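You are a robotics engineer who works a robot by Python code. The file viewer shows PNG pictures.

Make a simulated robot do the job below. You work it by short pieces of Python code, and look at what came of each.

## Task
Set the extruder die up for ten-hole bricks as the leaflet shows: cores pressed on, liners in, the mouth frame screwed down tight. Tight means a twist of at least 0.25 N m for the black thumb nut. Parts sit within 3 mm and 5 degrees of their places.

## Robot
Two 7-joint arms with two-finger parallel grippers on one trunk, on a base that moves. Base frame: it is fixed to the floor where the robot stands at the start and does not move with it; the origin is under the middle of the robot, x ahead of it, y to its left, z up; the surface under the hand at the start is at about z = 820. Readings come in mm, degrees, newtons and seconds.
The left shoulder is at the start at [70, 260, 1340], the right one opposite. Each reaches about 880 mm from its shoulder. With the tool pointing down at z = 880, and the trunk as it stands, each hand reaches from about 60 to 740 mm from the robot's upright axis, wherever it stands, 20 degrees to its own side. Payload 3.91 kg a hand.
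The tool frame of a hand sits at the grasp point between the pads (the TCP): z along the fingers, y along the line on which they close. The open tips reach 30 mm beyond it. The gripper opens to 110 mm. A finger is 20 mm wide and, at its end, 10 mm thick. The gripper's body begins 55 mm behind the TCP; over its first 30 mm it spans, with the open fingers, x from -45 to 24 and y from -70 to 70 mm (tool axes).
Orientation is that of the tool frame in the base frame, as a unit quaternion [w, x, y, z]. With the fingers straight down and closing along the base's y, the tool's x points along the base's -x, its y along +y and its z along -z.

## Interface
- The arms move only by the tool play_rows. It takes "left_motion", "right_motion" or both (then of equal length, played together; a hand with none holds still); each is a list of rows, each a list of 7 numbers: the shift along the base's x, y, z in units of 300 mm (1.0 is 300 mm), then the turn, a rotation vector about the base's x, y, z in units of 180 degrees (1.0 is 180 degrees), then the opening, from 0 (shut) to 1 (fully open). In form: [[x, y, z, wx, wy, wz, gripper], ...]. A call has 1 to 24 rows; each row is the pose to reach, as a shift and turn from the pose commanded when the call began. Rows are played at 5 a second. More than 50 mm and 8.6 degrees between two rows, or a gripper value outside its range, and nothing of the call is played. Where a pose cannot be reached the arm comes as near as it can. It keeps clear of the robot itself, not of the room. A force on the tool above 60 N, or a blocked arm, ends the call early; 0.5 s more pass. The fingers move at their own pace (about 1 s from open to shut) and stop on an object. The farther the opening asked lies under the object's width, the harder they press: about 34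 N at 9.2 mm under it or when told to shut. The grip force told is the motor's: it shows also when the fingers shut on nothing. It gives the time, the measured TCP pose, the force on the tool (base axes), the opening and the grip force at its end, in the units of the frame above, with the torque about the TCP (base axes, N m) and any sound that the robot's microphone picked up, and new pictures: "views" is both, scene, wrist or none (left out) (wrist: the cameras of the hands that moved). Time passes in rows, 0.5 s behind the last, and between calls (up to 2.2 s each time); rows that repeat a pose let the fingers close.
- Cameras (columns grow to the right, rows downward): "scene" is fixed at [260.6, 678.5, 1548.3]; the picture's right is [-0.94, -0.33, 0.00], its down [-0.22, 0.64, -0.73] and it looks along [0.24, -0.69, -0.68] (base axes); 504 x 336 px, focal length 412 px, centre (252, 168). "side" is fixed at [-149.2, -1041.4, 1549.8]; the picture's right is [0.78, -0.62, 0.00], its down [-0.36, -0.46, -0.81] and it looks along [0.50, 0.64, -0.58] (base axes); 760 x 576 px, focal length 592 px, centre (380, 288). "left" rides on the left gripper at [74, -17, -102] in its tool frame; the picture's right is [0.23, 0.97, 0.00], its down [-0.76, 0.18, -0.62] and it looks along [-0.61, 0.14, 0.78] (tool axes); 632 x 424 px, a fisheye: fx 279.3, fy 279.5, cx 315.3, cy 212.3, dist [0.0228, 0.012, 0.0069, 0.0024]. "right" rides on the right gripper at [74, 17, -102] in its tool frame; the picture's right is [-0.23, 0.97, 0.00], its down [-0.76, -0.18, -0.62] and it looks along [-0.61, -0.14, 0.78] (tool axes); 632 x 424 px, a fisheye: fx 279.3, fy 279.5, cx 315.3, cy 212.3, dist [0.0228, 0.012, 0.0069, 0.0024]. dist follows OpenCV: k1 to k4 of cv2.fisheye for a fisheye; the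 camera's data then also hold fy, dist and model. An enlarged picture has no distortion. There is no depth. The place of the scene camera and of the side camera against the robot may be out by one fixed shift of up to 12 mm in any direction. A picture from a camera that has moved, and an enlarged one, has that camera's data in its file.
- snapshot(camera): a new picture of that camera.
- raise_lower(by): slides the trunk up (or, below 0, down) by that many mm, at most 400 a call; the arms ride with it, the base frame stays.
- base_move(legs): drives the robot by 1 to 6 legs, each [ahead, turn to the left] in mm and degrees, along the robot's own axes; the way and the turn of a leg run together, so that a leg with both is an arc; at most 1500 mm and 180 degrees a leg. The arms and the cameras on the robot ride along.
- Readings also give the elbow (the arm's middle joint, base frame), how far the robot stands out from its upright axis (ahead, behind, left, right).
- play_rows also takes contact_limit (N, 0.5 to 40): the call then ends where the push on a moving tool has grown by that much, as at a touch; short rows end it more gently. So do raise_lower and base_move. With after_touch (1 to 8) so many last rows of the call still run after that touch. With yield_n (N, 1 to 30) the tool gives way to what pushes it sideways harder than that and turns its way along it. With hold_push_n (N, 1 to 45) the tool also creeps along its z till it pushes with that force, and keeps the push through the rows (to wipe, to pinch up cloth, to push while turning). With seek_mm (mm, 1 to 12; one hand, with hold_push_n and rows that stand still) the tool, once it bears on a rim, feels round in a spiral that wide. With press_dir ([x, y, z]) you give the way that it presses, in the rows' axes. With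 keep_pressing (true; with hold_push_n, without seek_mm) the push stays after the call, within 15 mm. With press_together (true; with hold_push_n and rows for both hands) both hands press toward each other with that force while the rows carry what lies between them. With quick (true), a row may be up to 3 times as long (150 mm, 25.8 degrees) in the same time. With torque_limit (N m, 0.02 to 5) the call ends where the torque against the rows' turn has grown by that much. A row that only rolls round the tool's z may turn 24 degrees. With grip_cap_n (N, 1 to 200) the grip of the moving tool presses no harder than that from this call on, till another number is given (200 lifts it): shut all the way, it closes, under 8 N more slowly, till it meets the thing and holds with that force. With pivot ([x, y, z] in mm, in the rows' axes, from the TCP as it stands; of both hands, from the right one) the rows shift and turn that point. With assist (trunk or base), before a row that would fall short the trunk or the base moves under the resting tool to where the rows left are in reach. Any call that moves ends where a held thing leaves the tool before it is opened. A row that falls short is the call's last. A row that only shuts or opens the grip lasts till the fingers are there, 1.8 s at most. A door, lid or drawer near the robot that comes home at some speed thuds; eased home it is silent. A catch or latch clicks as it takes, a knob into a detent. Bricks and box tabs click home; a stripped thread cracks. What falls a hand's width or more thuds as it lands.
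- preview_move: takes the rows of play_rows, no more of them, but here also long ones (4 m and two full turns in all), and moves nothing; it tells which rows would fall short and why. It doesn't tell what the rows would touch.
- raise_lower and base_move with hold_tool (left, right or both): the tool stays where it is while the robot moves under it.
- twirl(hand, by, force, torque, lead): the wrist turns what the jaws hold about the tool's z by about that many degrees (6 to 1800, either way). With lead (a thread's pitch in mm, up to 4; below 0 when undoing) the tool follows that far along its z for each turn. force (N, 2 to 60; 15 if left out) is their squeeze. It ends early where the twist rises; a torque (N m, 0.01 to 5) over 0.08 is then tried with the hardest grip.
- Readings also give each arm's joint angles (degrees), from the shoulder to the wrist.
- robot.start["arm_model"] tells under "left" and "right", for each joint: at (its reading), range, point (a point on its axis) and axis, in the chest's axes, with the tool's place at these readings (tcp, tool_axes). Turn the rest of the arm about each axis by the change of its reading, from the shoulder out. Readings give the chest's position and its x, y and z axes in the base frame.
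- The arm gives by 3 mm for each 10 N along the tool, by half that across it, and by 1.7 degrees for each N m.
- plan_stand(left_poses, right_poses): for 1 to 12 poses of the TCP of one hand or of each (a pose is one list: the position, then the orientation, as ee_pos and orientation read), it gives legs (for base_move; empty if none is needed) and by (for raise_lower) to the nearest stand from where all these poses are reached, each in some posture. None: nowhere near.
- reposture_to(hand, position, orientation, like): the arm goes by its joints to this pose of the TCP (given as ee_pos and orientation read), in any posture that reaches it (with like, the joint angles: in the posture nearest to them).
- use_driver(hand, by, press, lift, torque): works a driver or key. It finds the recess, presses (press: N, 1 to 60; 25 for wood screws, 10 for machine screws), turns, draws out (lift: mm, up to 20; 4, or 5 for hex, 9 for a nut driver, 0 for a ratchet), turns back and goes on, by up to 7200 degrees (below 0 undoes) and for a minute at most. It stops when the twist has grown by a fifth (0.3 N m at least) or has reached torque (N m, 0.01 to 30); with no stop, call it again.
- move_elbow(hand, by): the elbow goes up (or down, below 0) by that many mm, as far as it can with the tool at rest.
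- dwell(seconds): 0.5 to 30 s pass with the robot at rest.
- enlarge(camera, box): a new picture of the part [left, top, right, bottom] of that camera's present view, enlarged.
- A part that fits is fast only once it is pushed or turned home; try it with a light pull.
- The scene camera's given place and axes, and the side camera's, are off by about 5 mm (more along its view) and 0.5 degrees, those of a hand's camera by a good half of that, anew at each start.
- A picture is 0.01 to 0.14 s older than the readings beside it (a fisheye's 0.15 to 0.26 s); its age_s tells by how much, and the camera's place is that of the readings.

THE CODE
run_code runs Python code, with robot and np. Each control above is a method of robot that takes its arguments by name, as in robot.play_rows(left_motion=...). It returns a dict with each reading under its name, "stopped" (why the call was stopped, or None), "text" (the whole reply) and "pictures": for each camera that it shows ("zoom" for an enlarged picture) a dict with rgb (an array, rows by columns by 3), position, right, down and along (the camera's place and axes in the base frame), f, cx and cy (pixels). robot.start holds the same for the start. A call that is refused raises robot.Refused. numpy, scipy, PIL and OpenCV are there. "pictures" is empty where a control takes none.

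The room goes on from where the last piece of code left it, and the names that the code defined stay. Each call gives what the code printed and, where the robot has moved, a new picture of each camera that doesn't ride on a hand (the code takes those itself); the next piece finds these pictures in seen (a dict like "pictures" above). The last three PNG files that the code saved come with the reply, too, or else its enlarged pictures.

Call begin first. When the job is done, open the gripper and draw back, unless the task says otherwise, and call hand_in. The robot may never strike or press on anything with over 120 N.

Request:
begin()

```text
The code runs in /workdir/runs/start0.
time_s: 0.0
left_ee_pos: [545.1, 117.4, 1210.5]
left_orientation: [0.0, 0.0, 1.0, 0.0]
left_contact_force: [0.5, -0.4, -0.6]
left_wrist_torque: [-0.02, 0.01, 0.0]
left_width: 110.0
left_finger_force: 0.1
left_joint angles: [113.6, 13.9, -102.5, 89.5, -83.6, 22.9, 164.3]
left_elbow: [415.2, 323.0, 1483.4]
right_ee_pos: [422.2, -332.8, 1219.4]
right_orientation: [0.0, 0.0, 1.0, 0.0]
right_contact_force: [0.2, -0.4, -0.2]
right_wrist_torque: [-0.02, 0.03, 0.02]
right_width: 110.0
right_finger_force: 0.0
right_joint angles: [-33.7, 139.5, 36.9, 126.8, -58.1, 25.8, 164.2]
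right_elbow: [258.4, -492.1, 1576.7]
trunk travel left (down, up): [-850.0, 90.0]
robot x, y, heading: [1.3, -0.4, -0.2]
stands out: [592.0, 284.0, 391.0, 572.0]
chest position: [-0.1, 0.0, 1339.6]
chest axes: [[1.0, 0.0, -0.0002], [0.0, 1.0, 0.0001], [0.0002, -0.0001, 1.0]]
at 0 s; pictures: scene, side
```

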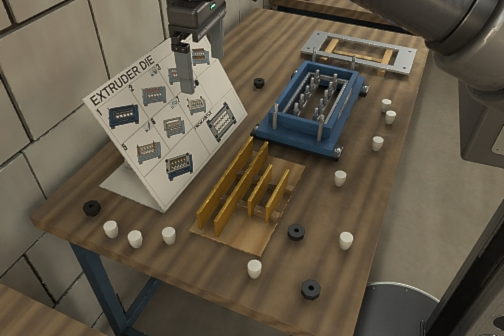

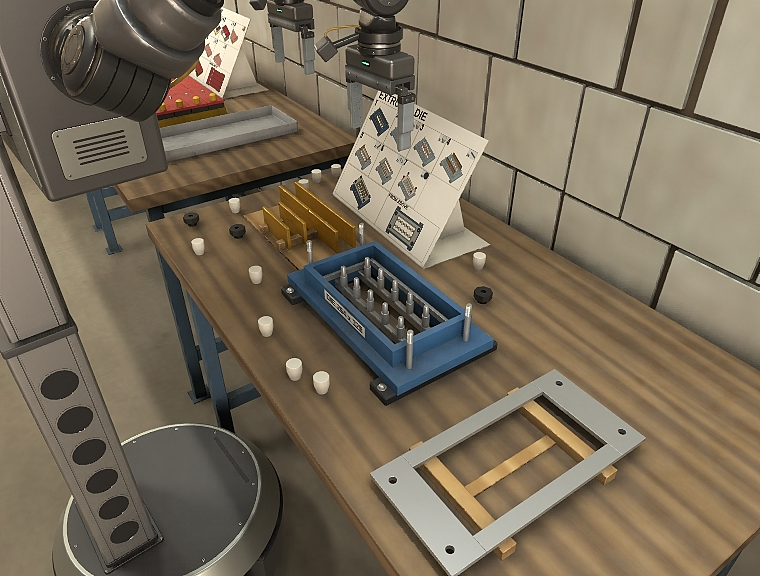

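```python
from PIL import Image
import cv2, json
def save(p,name): Image.fromarray(np.asarray(p['rgb']).astype('uint8')).save(name)
print(robot.start.keys())
r=robot.enlarge(camera='scene',box=[80,30,260,215]); save(r['pictures']['zoom'],'a.png')
print(r['text'])
for c in ['left','right']:
    r=robot.snapshot(camera=c); p=r['pictures'][c]; save(p,c+'.png'); print({k:v for k,v in p.items() if k!='rgb'})
print(robot.start['arm_model'])
```

```text
dict_keys(['stopped', 'text', 'time_s', 'left_ee_pos', 'left_orientation', 'left_contact_force', 'left_wrist_torque', 'left_width', 'left_finger_force', 'left_joint angles', 'left_elbow', 'right_ee_pos', 'right_orientation', 'right_contact_force', 'right_wrist_torque', 'right_width', 'right_finger_force', 'right_joint angles', 'right_elbow', 'trunk travel left (down, up)', 'robot x, y, heading', 'stands out', 'chest position', 'chest axes', 'pictures', 'arm_model'])
1.82 times; it has an f, cx and cy of its own
{'position': array([ 471.8,  101.1, 1313.2]), 'right': array([-2.272e-01,  9.738e-01,  8.000e-04]), 'down': array([0.7619, 0.1772, 0.623 ]), 'along': array([ 0.6065,  0.1421, -0.7823]), 'f': 279.3, 'cx': 315.3, 'cy': 212.3, 'fy': 279.5, 'dist': array([0.0228, 0.012 , 0.0069, 0.0024]), 'model': 'fisheye', 'age_s': 0.205}
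{'position': array([ 349. , -314.4, 1323. ]), 'right': array([2.274e-01, 9.738e-01, 5.000e-04]), 'down': array([ 0.761 , -0.178 ,  0.6239]), 'along': array([ 0.6076, -0.1415, -0.7816]), 'f': 279.3, 'cx': 315.3, 'cy': 212.3, 'fy': 279.5, 'dist': array([0.0228, 0.012 , 0.0069, 0.0024]), 'model': 'fisheye', 'age_s': 0.243}
{'left': {'at': [113.56, 13.91, -102.51, 89.46, -83.65, 22.86, 164.32], 'range': [[-66.0, 170.0], [-23.0, 147.0], [-147.0, 147.0], [2.0, 144.0], [-84.0, 84.0], [-115.0, 115.0], [-172.0, 172.0]], 'point': [[69.8, 187.9, 0.1], [69.8, 260.3, 0.1], [170.8, 287.6, 44.1], [415.8, 321.9, 143.7], [515.2, 110.2, 132.3], [544.3, 118.3, 60.9], [544.4, 118.3, 5.9]], 'axis': [[0.0, -1.0, 0.0001], [-0.3999, 0.0001, 0.9166], [-0.8897, -0.2404, -0.3881], [0.3426, 0.2102, -0.9157], [-0.8868, -0.2493, -0.3891], [-0.2703, 0.9628, -0.0009], [-0.0008, 0.0007, 1.0]], 'slides': [False, False, False, False, False, False, False], 'tcp': [544.5, 118.2, -129.1], 'tool_axes': [[-1.0, -0.0001, -0.0008], [-0.0001, 1.0, -0.0007], [0.0008, -0.0007, -1.0]]}, 'right': {'at': [-33.72, 139.55, 36.89, 126.78, -58.14, 25.76, 164.19], 'range': [[-66.0, 170.0], [-23.0, 147.0], [-147.0, 147.0], [2.0, 144.0], [-84.0, 84.0], [-115.0, 115.0], [-172.0, 172.0]], 'point': [[69.8, -187.6, 0.1], [69.8, -260.0, 0.1], [117.7, -333.6, 72.0], [256.9, -491.3, 236.0], [388.9, -323.9, 139.2], [421.4, -333.1, 69.4], [421.4, -333.1, 14.4]], 'axis': [[0.0, -1.0, 0.0001], [-0.8319, 0.0001, 0.555], [0.4223, -0.6487, 0.6331], [-0.2113, 0.6087, 0.7647], [0.8661, -0.2461, 0.4352], [0.2733, 0.9619, 0.0001], [0.0007, -0.0001, -1.0]], 'slides': [False, False, False, False, False, False, False], 'tcp': [421.5, -333.1, -120.6], 'tool_axes': [[-1.0, 0.0008, -0.0007], [0.0008, 1.0, -0.0001], [0.0007, -0.0001, -1.0]]}}
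at 0 s; pictures: a.png, left.png, right.png
```

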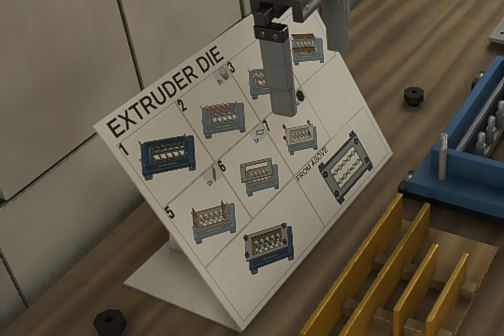

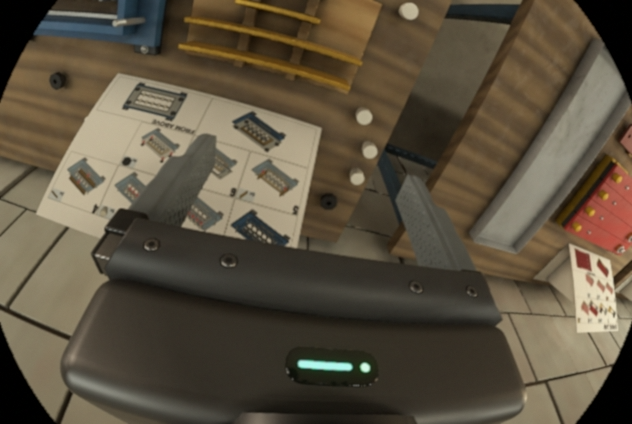

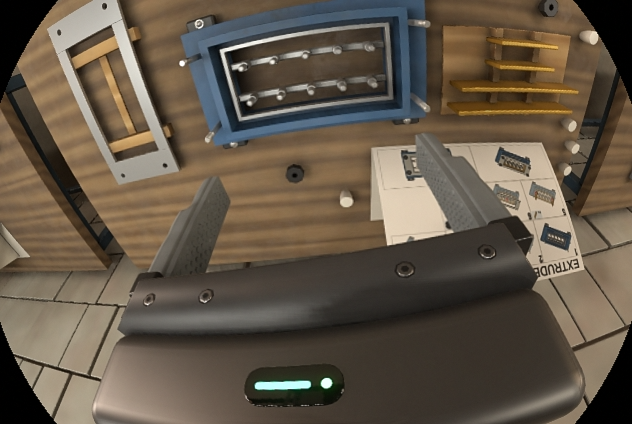

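```python
from scipy.spatial.transform import Rotation as Rot
np.set_printoptions(precision=2,suppress=True,linewidth=160)
def zoom(cam,box,name,rot=False,scale=1):
    r=robot.enlarge(camera=cam,box=[int(b) for b in box]); p=r['pictures']['zoom']
    im=np.asarray(p['rgb']).astype('uint8')
    if rot: im=im[::-1,::-1]
    if scale!=1: im=cv2.resize(im,None,fx=scale,fy=scale,interpolation=cv2.INTER_CUBIC)
    Image.fromarray(im).save(name); return p
p=zoom('left',[40,60,340,260],'a.png',rot=True,scale=1.5); print(p['rgb'].shape,{k:v for k,v in p.items() if k!='rgb'})
p=zoom('side',[320,85,520,275],'b.png',scale=1.5); print(p['rgb'].shape)
p=zoom('right',[170,0,440,180],'c.png',rot=True,scale=1.5)
```

```text
(632, 632, 3) {'position': array([ 471.8,  101.1, 1313.2]), 'right': array([-0.23,  0.97,  0.  ]), 'down': array([0.76, 0.18, 0.62]), 'along': array([ 0.61,  0.14, -0.78]), 'f': 375.1, 'cx': 595.1, 'cy': 434.4, 'age_s': 0.205}
(576, 760, 3)
at 0 s; pictures: a.png, b.png, c.png
```

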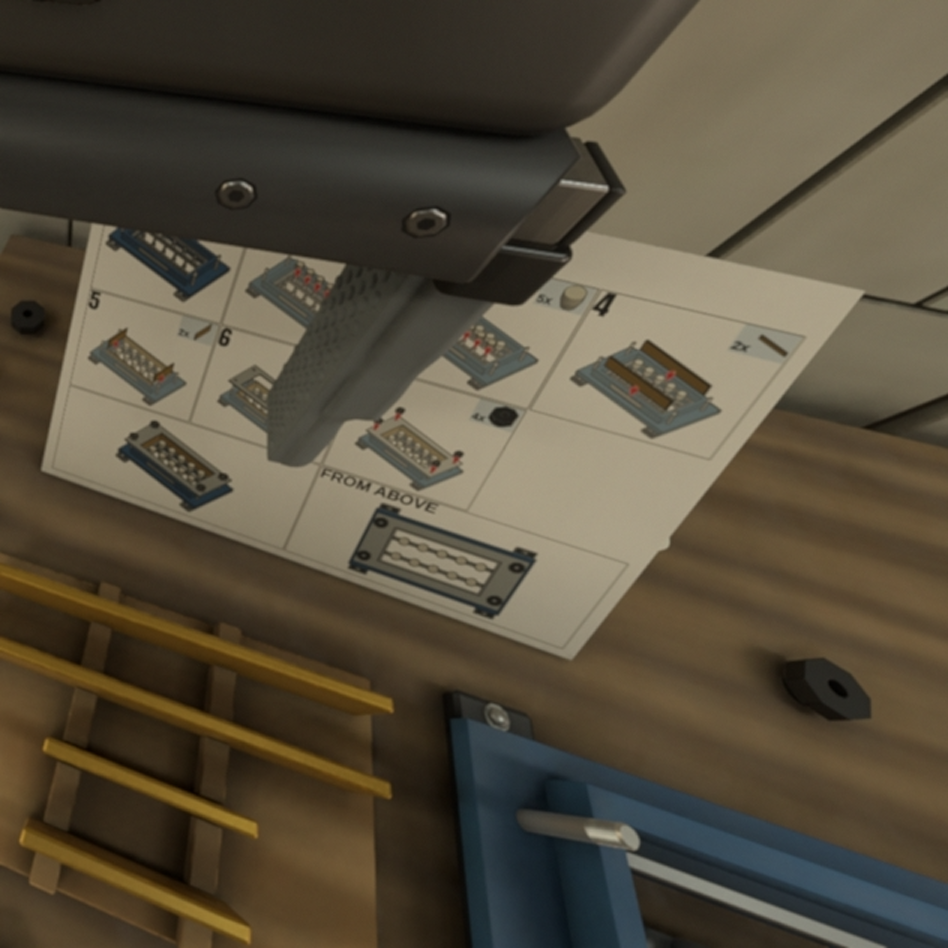

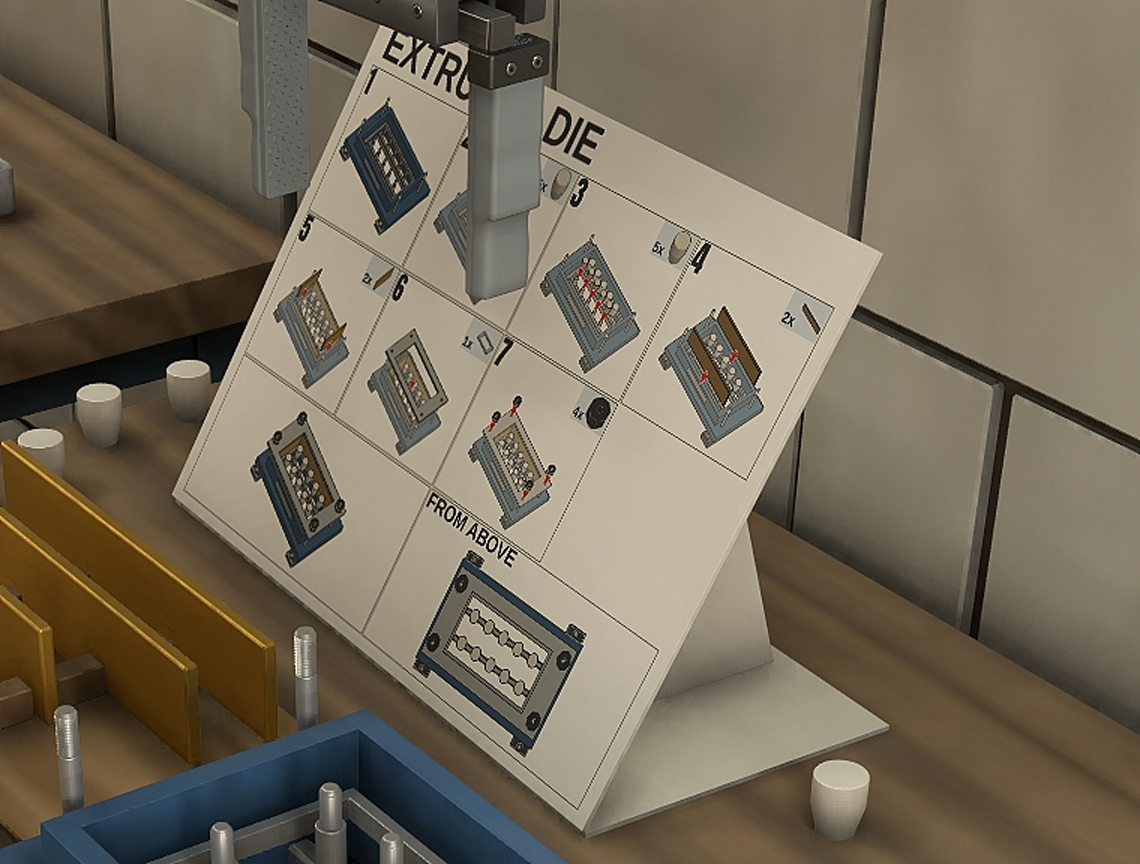

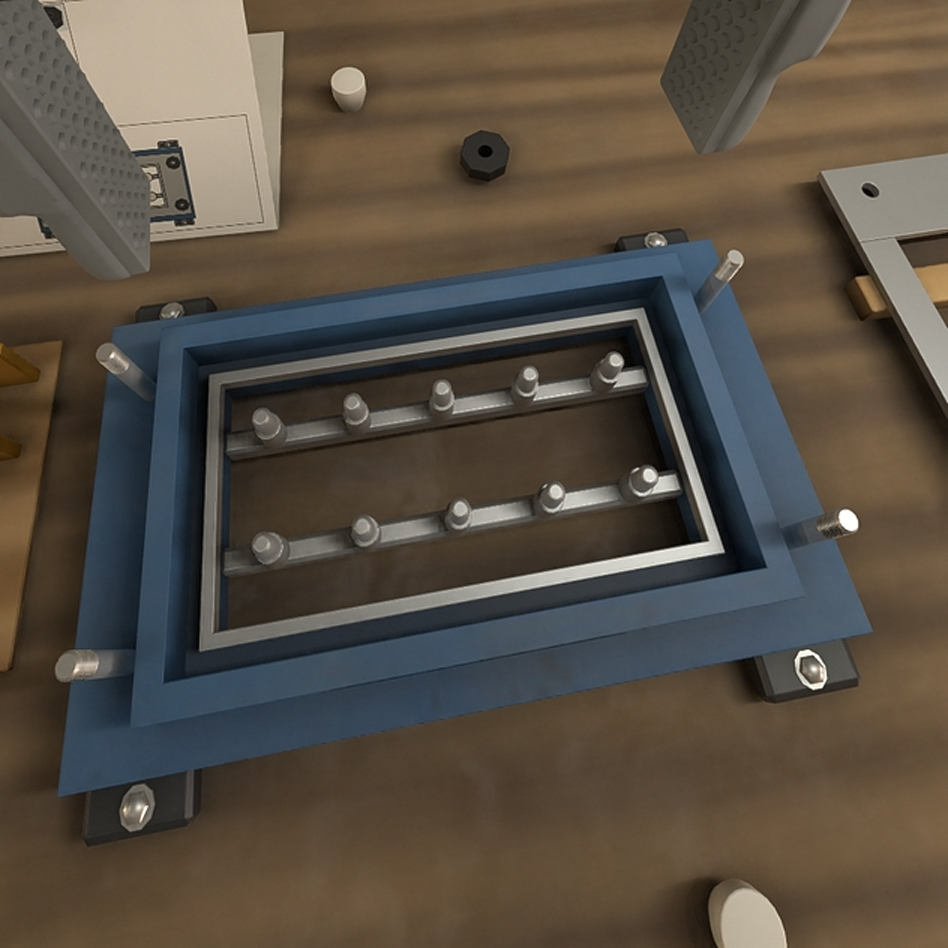

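```python
def ray(p,u,v):
    if p.get('model')=='fisheye':
        K=np.array([[p['f'],0,p['cx']],[0,p['fy'],p['cy']],[0,0,1.]])
        xd=(u-p['cx'])/p['f']; yd=(v-p['cy'])/p['fy']; td=np.hypot(xd,yd); k=p['dist']; t=td
        for i in range(20):
            f=t*(1+k[0]*t**2+k[1]*t**4+k[2]*t**6+k[3]*t**8)-td
            df=1+3*k[0]*t**2+5*k[1]*t**4+7*k[2]*t**6+9*k[3]*t**8
            t-=f/df
        s=np.sin(t)/max(td,1e-9); d=np.array([xd*s,yd*s,np.cos(t)])
    else:
        d=np.array([(u-p['cx'])/p['f'],(v-p['cy'])/p['f'],1.])
    w=d[0]*np.array(p['right'])+d[1]*np.array(p['down'])+d[2]*np.array(p['along'])
    return np.array(p['position'],float), w/np.linalg.norm(w)
def onz(p,u,v,z):
    o,d=ray(p,u,v); return o+d*(z-o[2])/d[2]
def proj(p,X):
    X=np.atleast_2d(np.array(X,float))-np.array(p['position'])
    M=np.array([p['right'],p['down'],p['along']]).T
    c=np.linalg.solve(M,X.T).T
    if p.get('model')=='fisheye':
        r=np.hypot(c[:,0],c[:,1]); t=np.arctan2(r,c[:,2]); k=p['dist']
        td=t*(1+k[0]*t**2+k[1]*t**4+k[2]*t**6+k[3]*t**8)
        o=np.stack([p['cx']+p['f']*td*c[:,0]/r,p['cy']+p['fy']*td*c[:,1]/r],1)
    else:
        o=np.stack([p['cx']+p['f']*c[:,0]/c[:,2],p['cy']+p['f']*c[:,1]/c[:,2]],1)
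    return o if len(o)>1 else o[0]
def tri(obs):
    A=np.zeros((3,3));b=np.zeros(3);rs=[]
    for p,u,v in obs:
        o,d=ray(p,u,v); P=np.eye(3)-np.outer(d,d); A+=P;b+=P@o; rs.append((P,o))
    X=np.linalg.solve(A,b); return X,np.array([np.linalg.norm(P@(X-o)) for P,o in rs])
S0=robot.start['pictures']['scene']; D0=robot.start['pictures']['side']
L0=robot.snapshot(camera='left')['pictures']['left']; R0=robot.snapshot(camera='right')['pictures']['right']
print('leaflet bottom R corner',tri([(S0,249,112),(D0,423,268),(L0,118,73)]))
print('leaflet top R corner',tri([(D0,489,140),(L0,37,212)]))
print('leaflet bottom L',tri([(S0,165,211),(D0,333,195),(L0,321,127)]))
print('leaflet top L',tri([(S0,84,97),(R0,583,271)]))
print('nut far',tri([(S0,259,81),(D0,484,292),(R0,295,173),(L0,57,80)]))
print('core far',tri([(D0,479,255),(R0,347,199)]))
for n,uv in dict(c1=(386,102),c2=(391,114),c3=(378,140),c4=(341,174),c5=(346,237),c6=(254,265),c7=(169,232),c8=(135,235),c9=(110,226)).items(): print(n,onz(S0,*uv,850))
for n,uv in dict(n1=(259,81),n2=(296,230),n3=(311,287),n4=(92,206)).items(): print(n,onz(S0,*uv,835))
print('studs',tri([(D0,410,333),(R0,182,63)]),tri([(D0,469,306),(R0,208,140)]),tri([(D0,309,242),(R0,428,23)]),tri([(D0,361,225),(R0,427,108)]))
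print('frame',[onz(D0,*uv,850) for uv in [(371,473),(555,369),(645,437),(452,574)]])
```

```text
leaflet bottom R corner (array([ 596.75, -256.53,  835.88]), array([10.71,  6.89,  9.3 ]))
leaflet top R corner (array([ 747.42, -267.13, 1084.57]), array([3.06, 3.06]))
leaflet bottom L (array([647.64, 155.47, 831.76]), array([5.88, 8.45, 2.95]))
leaflet top L (array([ 802.45,  130.18, 1090.76]), array([3.78, 3.78]))
nut far (array([ 616.42, -415.14,  847.18]), array([9.44, 2.05, 3.52, 9.26]))
core far (array([ 689.24, -326.96,  860.98]), array([0.18, 0.18]))
c1 [ 220.78 -439.31  850.  ]
c2 [ 200.77 -380.85  850.  ]
c3 [ 222.61 -246.79  850.  ]
c4 [293.11 -82.5  850.  ]
c5 [248.97 105.75 850.  ]
c6 [410.03 234.81 850.  ]
c7 [608.19 216.08 850.  ]
c8 [672.57 246.85 850.  ]
c9 [736.43 243.2  850.  ]
n1 [ 627.71 -452.05  835.  ]
n2 [355.42 110.2  835.  ]
n3 [292.48 236.43 835.  ]
n4 [819.45 196.56 835.  ]
studs (array([ 344.2 , -501.82,  938.26]), array([3.85, 3.85])) (array([ 467.67, -510.31,  939.72]), array([3.18, 3.18])) (array([ 370.28, -165.16,  936.42]), array([4.34, 4.34])) (array([ 489.9 , -179.05,  940.71]), array([5.01, 5.01]))
frame [array([ 167.76, -620.75,  850.  ]), array([ 542.23, -647.8 ,  850.  ]), array([ 529.26, -824.82,  850.  ]), array([ 155.35, -797.29,  850.  ])]
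at 0 s; pictures: none, as the robot has not moved
```

```python
ST=dict(robot.start)
def upd(r):
    for k,v in r.items():
        if k not in('pictures',): ST[k]=v
    return r
def q2R(q): return Rot.from_quat([q[1],q[2],q[3],q[0]])
def R2q(R):
    q=R.as_quat(); return [float(q[3]),float(q[0]),float(q[1]),float(q[2])]
def pose(h): return np.array(ST[h+'_ee_pos'],float), q2R(ST[h+'_orientation'])
RD=q2R([0,0,1,0])
def ori(yaw=0,pitch=0,roll=0):
    # pitch>0: fingers tip toward +x (before yaw); roll about x
    return Rot.from_euler('z',yaw,degrees=True)*Rot.from_euler('y',-pitch,degrees=True)*Rot.from_euler('x',roll,degrees=True)*RD
GR={'left':1.0,'right':1.0}
def info(h):
    p,R=pose(h); e=(R*RD.inv()).as_euler('ZYX',degrees=True)
    return f"{h} p={p} ypr=[{e[0]:.1f},{-e[1]:.1f},{e[2]:.1f}] F={ST[h+'_contact_force']} T={ST[h+'_wrist_torque']} w={ST[h+'_width']} gf={ST[h+'_finger_force']} stop={ST.get('stopped')} t={ST['time_s']}"
def mkrows(h,P,R,g,step=40,astep=7,n=None):
    p0,R0=pose(h)
    d=np.array(P,float)-p0 if P is not None else np.zeros(3)
    rv=(R*R0.inv()).as_rotvec() if R is not None else np.zeros(3)
    if n is None: n=int(max(1,np.ceil(np.linalg.norm(d)/step),np.ceil(np.degrees(np.linalg.norm(rv))/astep)))
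    return [list(d*(i+1)/n/300)+list(rv*(i+1)/n/np.pi)+[g] for i in range(n)]
def play(h,rows,**kw):
    rows=[[float(x) for x in r] for r in rows]
    r=upd(robot.play_rows(**{h+'_motion':rows},**kw)); return r
def move(h,P=None,R=None,g=None,step=40,astep=7,hold=0,verbose=True,**kw):
    if g is not None: GR[h]=g
    for it in range(5):
        rows=mkrows(h,P,R,GR[h],step,astep)
        last=len(rows)+hold<=24
        rows=(rows+[rows[-1]]*hold)[:24]
        r=play(h,rows,**kw)
        if last or r['stopped']: break
    if verbose or r['stopped']: print(info(h))
    return r
def prev(h,P,R):
    rows=mkrows(h,P,R,GR[h],step=80,astep=15)
    r=robot.preview_move(**{h+'_motion':[[float(x) for x in q] for q in rows]}); return r['text']
print(prev('left',[380,330,1200],RD))
print(prev('right',[520,-60,1190],ori(0,35)))
r=move('left',[380,330,1200],RD); print(r['text'])
```

```text
left hand would fall short: row 2, 3, 4 (row 2: joint 5, 7 at its end (1 is at the shoulder); short by 10.0 mm and 0.0 degrees; another posture of the arm reaches the last pose; with assist the robot looks for a place from which the rows are in reach)
right hand would fall short: row 1, 2, 3, 4 (row 1: joint 5, 7 at its end (1 is at the shoulder); short by 23.0 mm and 3.0 degrees; another posture of the arm reaches the last pose; with assist the robot looks for a place from which the rows are in reach)
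left p=[ 475.2  208.7 1205.5] ypr=[0.0,0.1,0.0] F=[0.2, 0.0, -0.4] T=[0.0, 0.03, -0.02] w=110.0 gf=0.1 stop=None t=1.5
time_s: 1.5
left_ee_pos: [475.2, 208.7, 1205.5]
left_orientation: [0.001, 0.0, 1.0, 0.0]
left_contact_force: [0.2, 0.0, -0.4]
left_wrist_torque: [0.0, 0.03, -0.02]
left_width: 110.0
left_finger_force: 0.1
left_joint angles: [115.7, 31.2, -100.4, 114.6, -83.7, 21.1, 172.5]
left_elbow: [377.4, 427.9, 1480.6]
left hand out of reach, approached as far as the arm can: row 4 (row 4: joint 5, 7 at its end (1 is at the shoulder); short by 38.0 mm and 0.0 degrees)
right_ee_pos: [422.6, -333.2, 1219.9]
right_orientation: [0.0, 0.001, 1.0, 0.0]
right_contact_force: [-0.4, 0.4, -0.1]
right_wrist_torque: [0.01, -0.03, 0.03]
right_width: 110.0
right_finger_force: 0.0
right_joint angles: [-33.6, 139.6, 36.9, 126.7, -58.2, 25.9, 164.1]
right_elbow: [255.0, -490.2, 1578.1]
left joints allow a turn about the tool's z of: [350.0, 0.0]
trunk travel left (down, up): [-850.0, 90.0]
robot x, y, heading: [1.3, -0.4, -0.2]
stands out: [519.0, 284.0, 498.0, 573.0]
chest position: [-0.2, -0.7, 1338.8]
chest axes: [[1.0, -0.0001, 0.0001], [0.0001, 1.0, 0.0005], [-0.0001, -0.0005, 1.0]]
at 2 s; pictures: scene, side
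```

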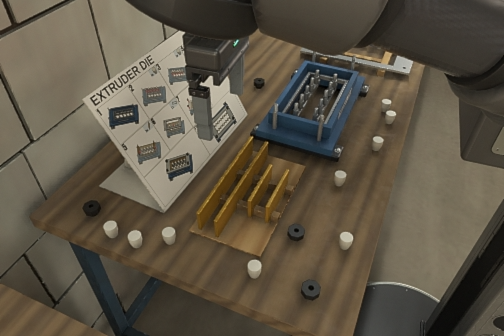

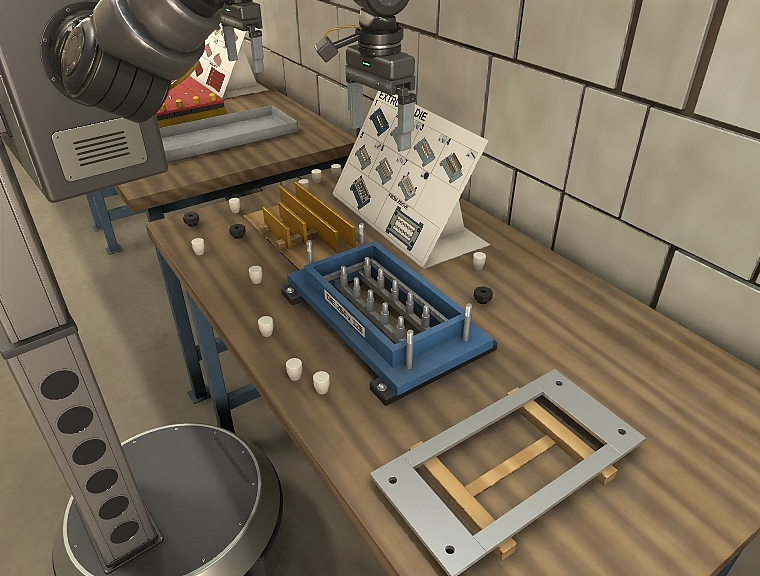

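```python
from scipy.optimize import least_squares
AM=robot.start['arm_model']
def fk(h,q,chest=None,full=False):
    m=AM[h]; Rm=np.eye(3); t=np.zeros(3); pts=[]
    for i in range(7):
        a=np.array(m['axis'][i]);a=a/np.linalg.norm(a); p=np.array(m['point'][i])
        pts.append(Rm@p+t)
        Ri=Rot.from_rotvec(a*np.radians(q[i]-m['at'][i])).as_matrix()
        t=t+Rm@(p-Ri@p); Rm=Rm@Ri
    P=Rm@np.array(m['tcp'])+t; T=Rm@np.array(m['tool_axes']).T
    if chest is None: chest=(np.array(ST['chest position']),np.array(ST['chest axes']).T)
    c,C=chest
    if full: return C@P+c, Rot.from_matrix(C@T), np.array(pts)@C.T+c
    return C@P+c, Rot.from_matrix(C@T)
for h in ['left','right']:
    P,R=fk(h,ST[h+'_joint angles']); print(P,R2q(R),pose(h)[0])
def ik(h,P,R,q0=None,chest=None,n=8,w=0.3,seed=0):
    rg=np.array(AM[h]['range']); mid=rg.mean(1); half=(rg[:,1]-rg[:,0])/2
    rs=np.random.RandomState(seed); out=[]
    def res(q):
        p,r=fk(h,q,chest)
        return np.r_[(p-P),(r*R.inv()).as_rotvec()*300,w*10*((q-mid)/half)**4]
    for k in range(n):
        s=np.clip(np.array(q0,float),rg[:,0]+.1,rg[:,1]-.1) if (q0 is not None and k==0) else mid+half*rs.uniform(-.8,.8,7)
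        o=least_squares(res,s,bounds=(rg[:,0],rg[:,1]),max_nfev=60)
        e=np.linalg.norm(o.fun[:6]); mg=np.min(half-np.abs(o.x-mid))
        if e<2 and not any(np.abs(o.x-x[0]).max()<10 for x in out): out.append((o.x,mg,fk(h,o.x,chest,True)[2][3]))
    return sorted(out,key=lambda x:-x[1])
import time
t0=time.time()
for yaw in [0,90,180,-90]:
    for s in ik('right',np.array([420,-340,920]),ori(yaw),n=5): print(yaw,s[0].round(),round(s[1]),s[2].round())
print(time.time()-t0)
```

```text
[ 473.7   209.13 1206.65] [0.0009653120557940851, 0.0006914673638207249, 0.9999992864480539, -0.00013095381944090056] [ 475.2  208.7 1205.5]
[ 421.54 -333.85 1219.09] [0.0006246409913468899, 0.00012978840268288512, 0.9999997917496835, -9.73611425811277e-05] [ 422.6 -333.2 1219.9]
90 [  82.   50. -114.  112.  -64.  -16.   60.] 20 [ 332. -531. 1290.]
180 [  82.   50. -114.  112.  -64.  -16.  -30.] 20 [ 332. -531. 1290.]
-90 [  83.   50. -114.  112.  -64.  -15. -120.] 20 [ 333. -530. 1291.]
0.9320323467254639
at 2 s; pictures: none, as the robot has not moved
```

```python
def ori2(spin=0,pitch=0,head=0):
    return Rot.from_euler('z',head,degrees=True)*Rot.from_euler('y',-pitch,degrees=True)*Rot.from_euler('z',spin,degrees=True)*RD
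for spin in [0,180]:
  for s in ik('right',np.array([500,-70,1130]),ori2(spin,45,0),q0=ST['right_joint angles'],n=8): print(spin,s[0].round(),round(s[1]),s[2].round())
for yaw in [0,180]:
  for s in ik('left',np.array([380,380,1100]),ori(yaw),q0=ST['left_joint angles'],n=8): print('L',yaw,s[0].round(),round(s[1]),s[2].round())
for yaw in [0,180]:
  for s in ik('right',np.array([420,-340,1100]),ori(yaw),q0=ST['right_joint angles'],n=8): print('R',yaw,s[0].round(),round(s[1]),s[2].round())
```

```text
0 [ 120.   -9. -128.  128.  -70.  -33. -135.] 14 [ 399. -181. 1509.]
180 [ 120.   -8. -128.  128.  -70.  -33.   45.] 14 [ 399. -181. 1509.]
L 0 [ 121.   59. -127.  133.  -72.    5.  160.] 11 [ 262.  572. 1434.]
L 0 [121. -13. 127. 133.  49.   4. 158.] 10 [ 400.  199. 1517.]
L 180 [-45. 130.  27. 133. -54.   4. -21.] 11 [ 269.  538. 1502.]
L 180 [ 121.   59. -127.  133.  -73.    5.  -20.] 11 [ 262.  572. 1434.]
L 180 [121. -13. 127. 133.  49.   4. -22.] 10 [ 399.  200. 1517.]
R 0 [-53. 136.  38. 128. -55.   7. 164.] 8 [ 312. -508. 1494.]
R 0 [125. -17. 137. 128.  44.   8. 170.] 2 [ 386. -172. 1529.]
R 180 [ 118.   50. -125.  127.  -69.    6.  -17.] 15 [ 311. -534. 1445.]
R 180 [-52. 137.  37. 128. -55.   7. -16.] 10 [ 313. -506. 1496.]
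R 180 [124. -17. 136. 128.  45.   8. -10.] 6 [ 387. -168. 1526.]
at 2 s; pictures: none, as the robot has not moved
```

```python
def repo(h,P,R,like=None):
    kw={} if like is None else dict(like=[float(x) for x in like])
    r=upd(robot.reposture_to(hand=h,position=[float(x) for x in P],orientation=R2q(R),**kw)); print(info(h),ST[h+'_joint angles']); return r
r=upd(robot.raise_lower(by=60))
r=repo('left',[400,380,1200],ori(180),[121,59,-127,133,-73,5,-20])
r=repo('right',[450,-330,1220],ori(180),[118,50,-125,127,-69,6,-17])
print(r['text'])
```

```text
left p=[ 401.2  380.1 1199.8] ypr=[-180.0,0.2,-0.2] F=[0.9, -0.8, 0.3] T=[-0.03, 0.02, 0.0] w=110.0 gf=0.0 stop=None t=6.9 [124.6, 57.8, -123.2, 129.8, -76.6, 11.6, -22.0]
right p=[ 450.5 -330.1 1219.4] ypr=[179.8,0.0,-0.3] F=[0.3, 0.1, 0.5] T=[0.04, -0.02, 0.0] w=110.0 gf=0.0 stop=None t=12.8 [125.7, 46.0, -125.1, 121.6, -70.4, 16.4, -18.9]
time_s: 12.8
left_ee_pos: [401.0, 379.9, 1200.1]
left_orientation: [-0.001, 1.0, 0.0, 0.0]
left_contact_force: [0.6, 0.0, -0.2]
left_wrist_torque: [-0.01, 0.01, 0.01]
left_width: 110.0
left_finger_force: 0.1
left_joint angles: [125.6, 57.6, -124.5, 129.8, -75.9, 11.8, -21.9]
left_elbow: [265.5, 564.6, 1516.9]
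right_ee_pos: [450.5, -330.1, 1219.4]
right_orientation: [-0.003, 1.0, -0.002, 0.0]
right_contact_force: [0.3, 0.1, 0.5]
right_wrist_torque: [0.04, -0.02, 0.0]
right_width: 110.0
right_finger_force: 0.0
right_joint angles: [125.7, 46.0, -125.1, 121.6, -70.4, 16.4, -18.9]
right_elbow: [308.2, -513.1, 1546.6]
trunk travel left (down, up): [-910.0, 30.0]
robot x, y, heading: [1.3, -0.4, -0.2]
stands out: [550.0, 284.0, 642.0, 594.0]
chest position: [0.0, 0.3, 1399.8]
chest axes: [[1.0, 0.0, -0.0001], [0.0, 1.0, 0.0002], [0.0001, -0.0002, 1.0]]
at 13 s; pictures: scene, side
```

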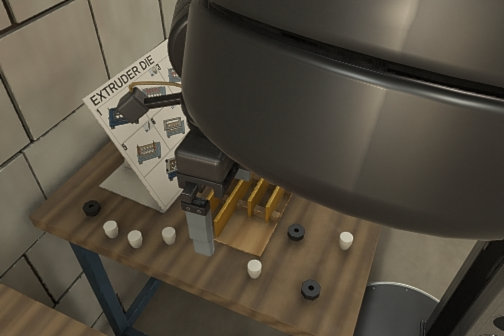

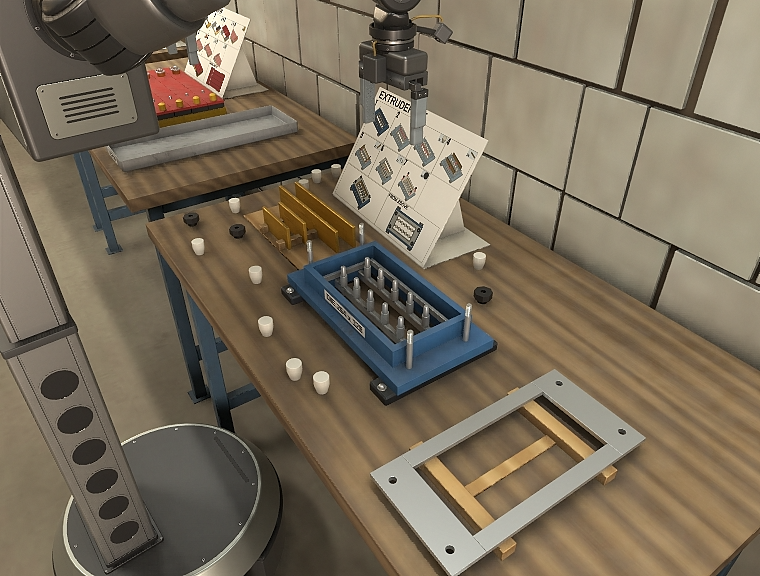

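```python
def snap(h,name=None,scale=1):
    p=robot.snapshot(camera=h)['pictures'][h]
    if name:
        im=np.asarray(p['rgb']).astype('uint8')
        if scale!=1: im=cv2.resize(im,None,fx=scale,fy=scale,interpolation=cv2.INTER_CUBIC)
        Image.fromarray(im).save(name)
    return p
r=move('left',[420,280,1080],ori(180))
R1=snap('right','b.png',1.5)
print(prev('right',[560,-70,1130],ori2(180,50,0)))
r=move('right',[560,-70,1130],ori2(180,50,0)); print(ST['right_joint angles'])
p=snap('right','a.png',1.5)
```

```text
left p=[ 420.4  281.3 1081.9] ypr=[-179.9,0.0,0.1] F=[-0.3, 0.2, -0.8] T=[-0.03, -0.01, -0.01] w=110.0 gf=0.1 stop=None t=14.3
every row is in reach
right p=[ 560.1  -74.  1131.1] ypr=[-179.8,-50.1,0.2] F=[0.1, -0.4, -0.2] T=[0.0, 0.0, 0.01] w=110.0 gf=0.0 stop=None t=16.6
[104.6, -2.6, -127.7, 113.5, -72.8, -46.1, 31.0]
at 17 s; pictures: scene, side, b.png, a.png
```

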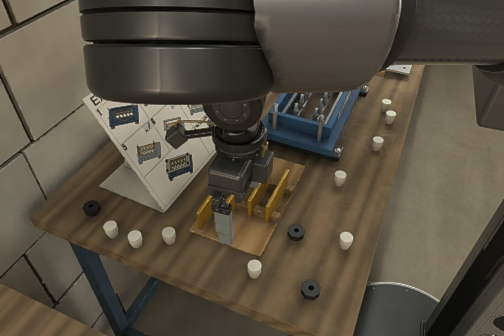

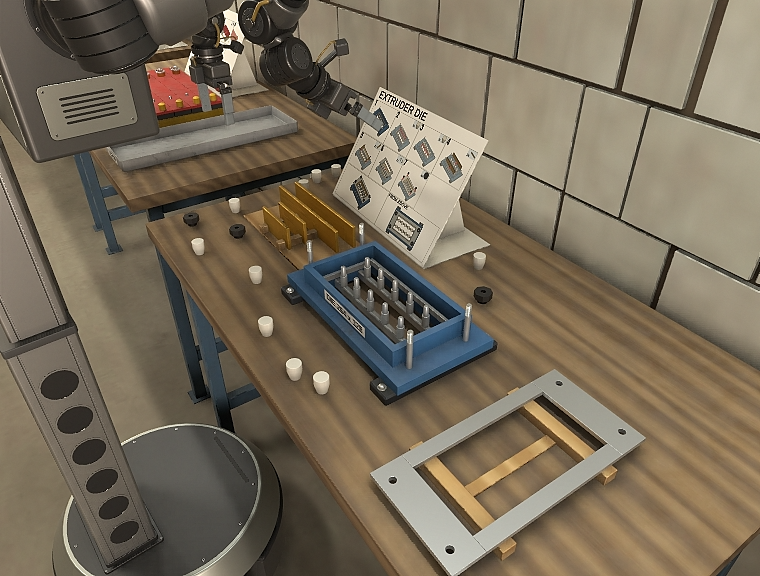

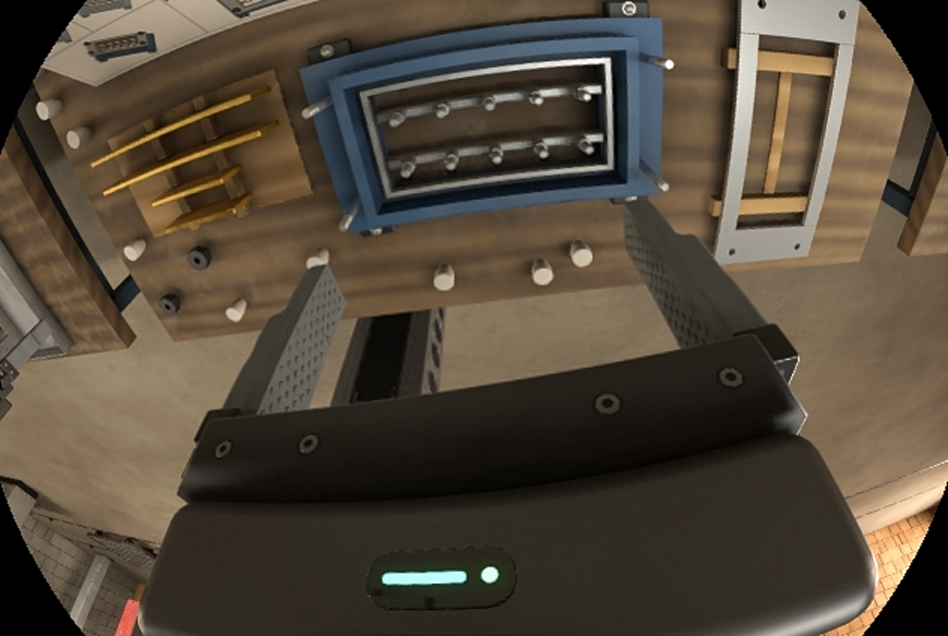

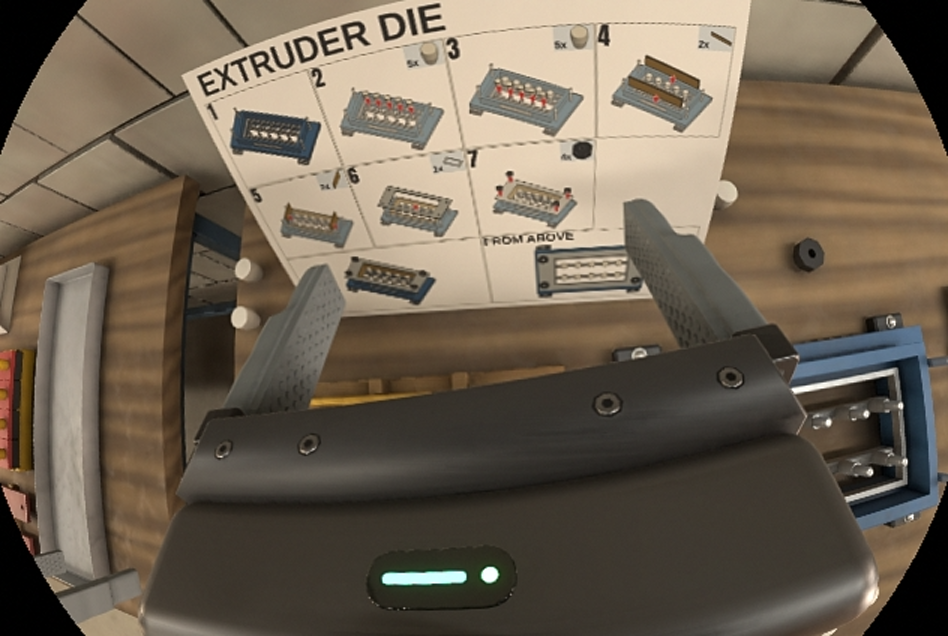

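```python
zoom('right',[135,15,305,125],'a.png',scale=1.6)
zoom('right',[295,10,405,105],'b.png',scale=1.6)
zoom('right',[395,5,495,100],'c.png',scale=1.6)
```

```text
at 17 s; pictures: a.png, b.png, c.png
```

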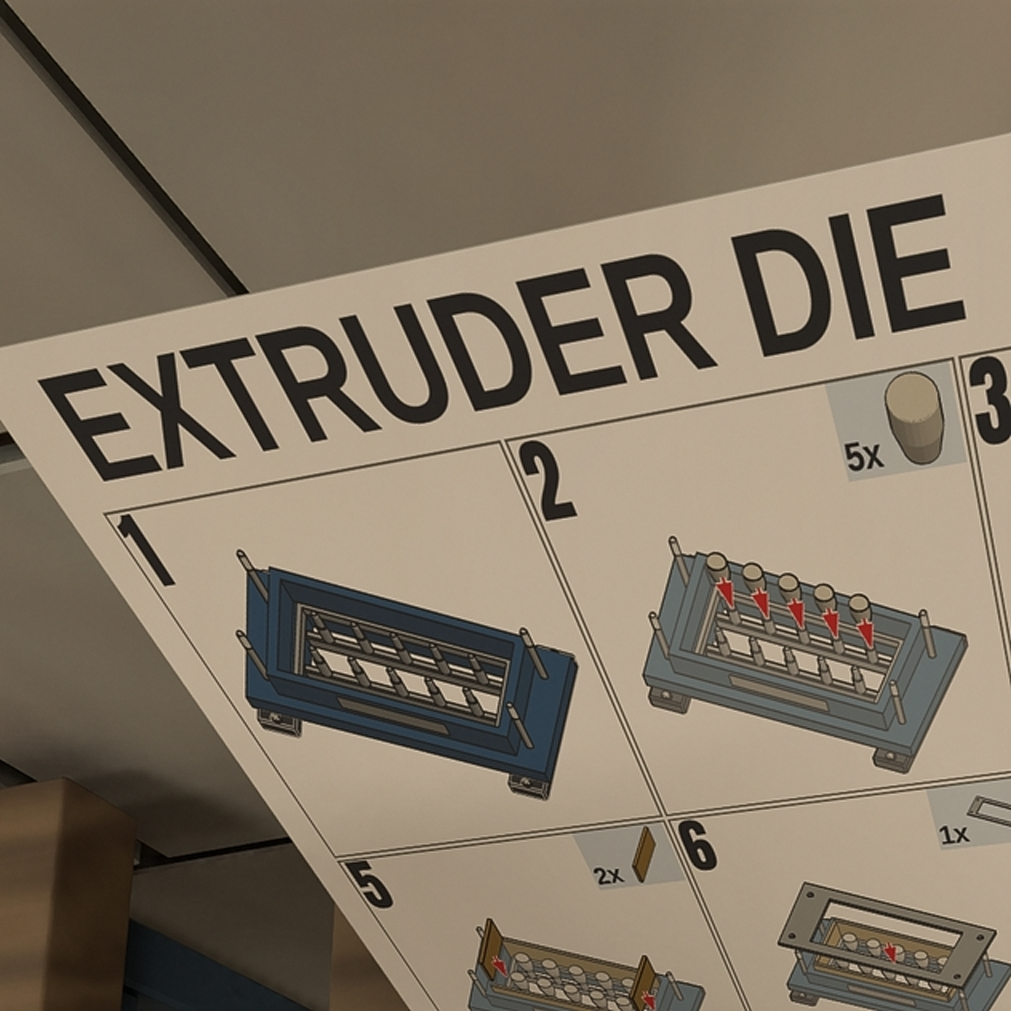

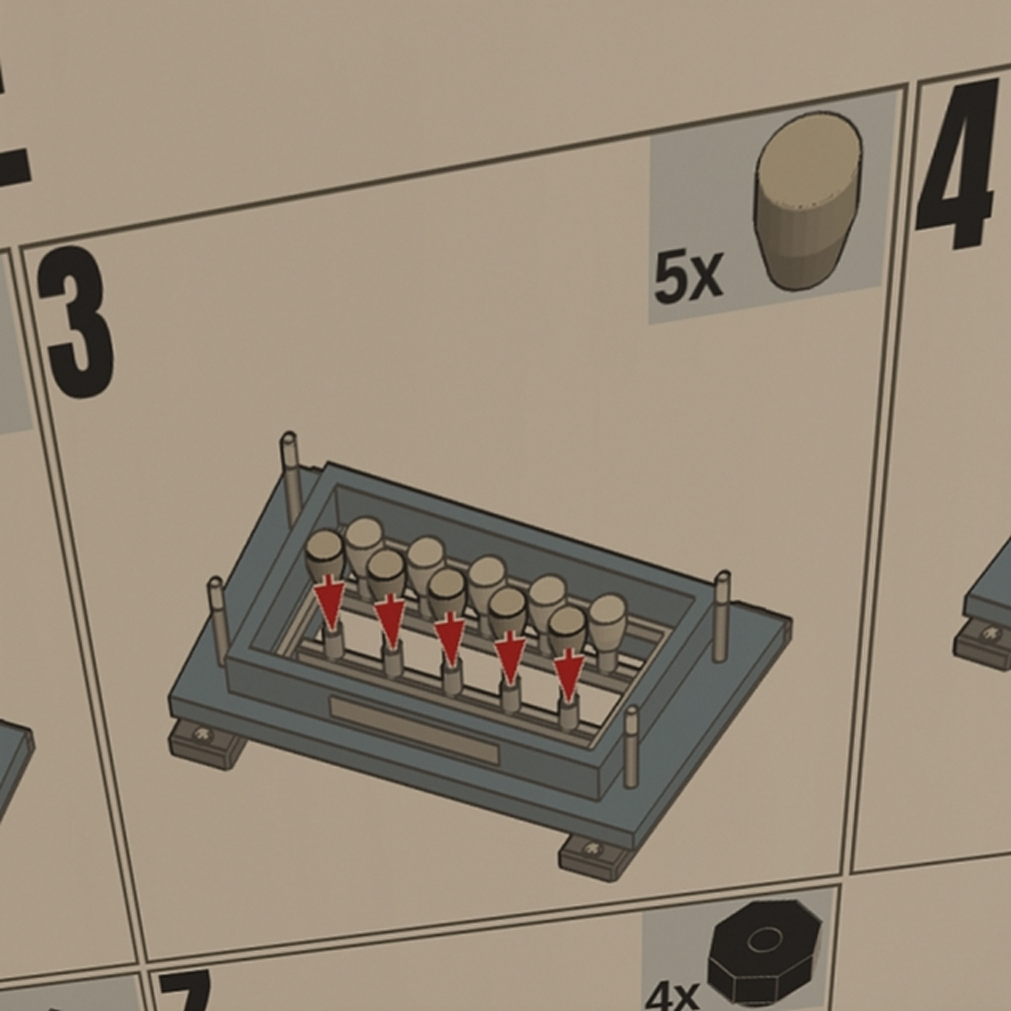

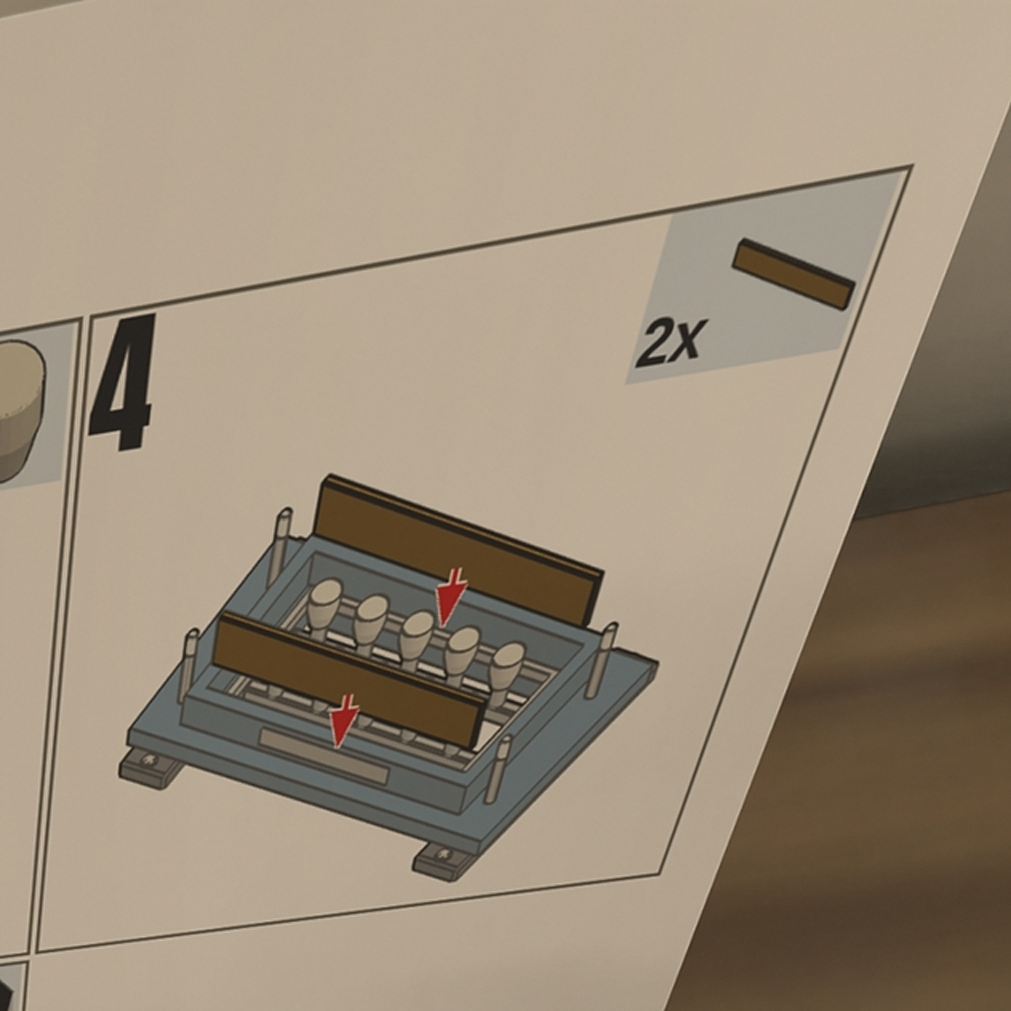

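```python
zoom('right',[165,95,320,175],'a.png',scale=1.8)
zoom('right',[305,90,435,205],'b.png',scale=1.6)
zoom('right',[220,155,300,210],'c.png',scale=1.6)
```

```text
at 17 s; pictures: a.png, b.png, c.png
```

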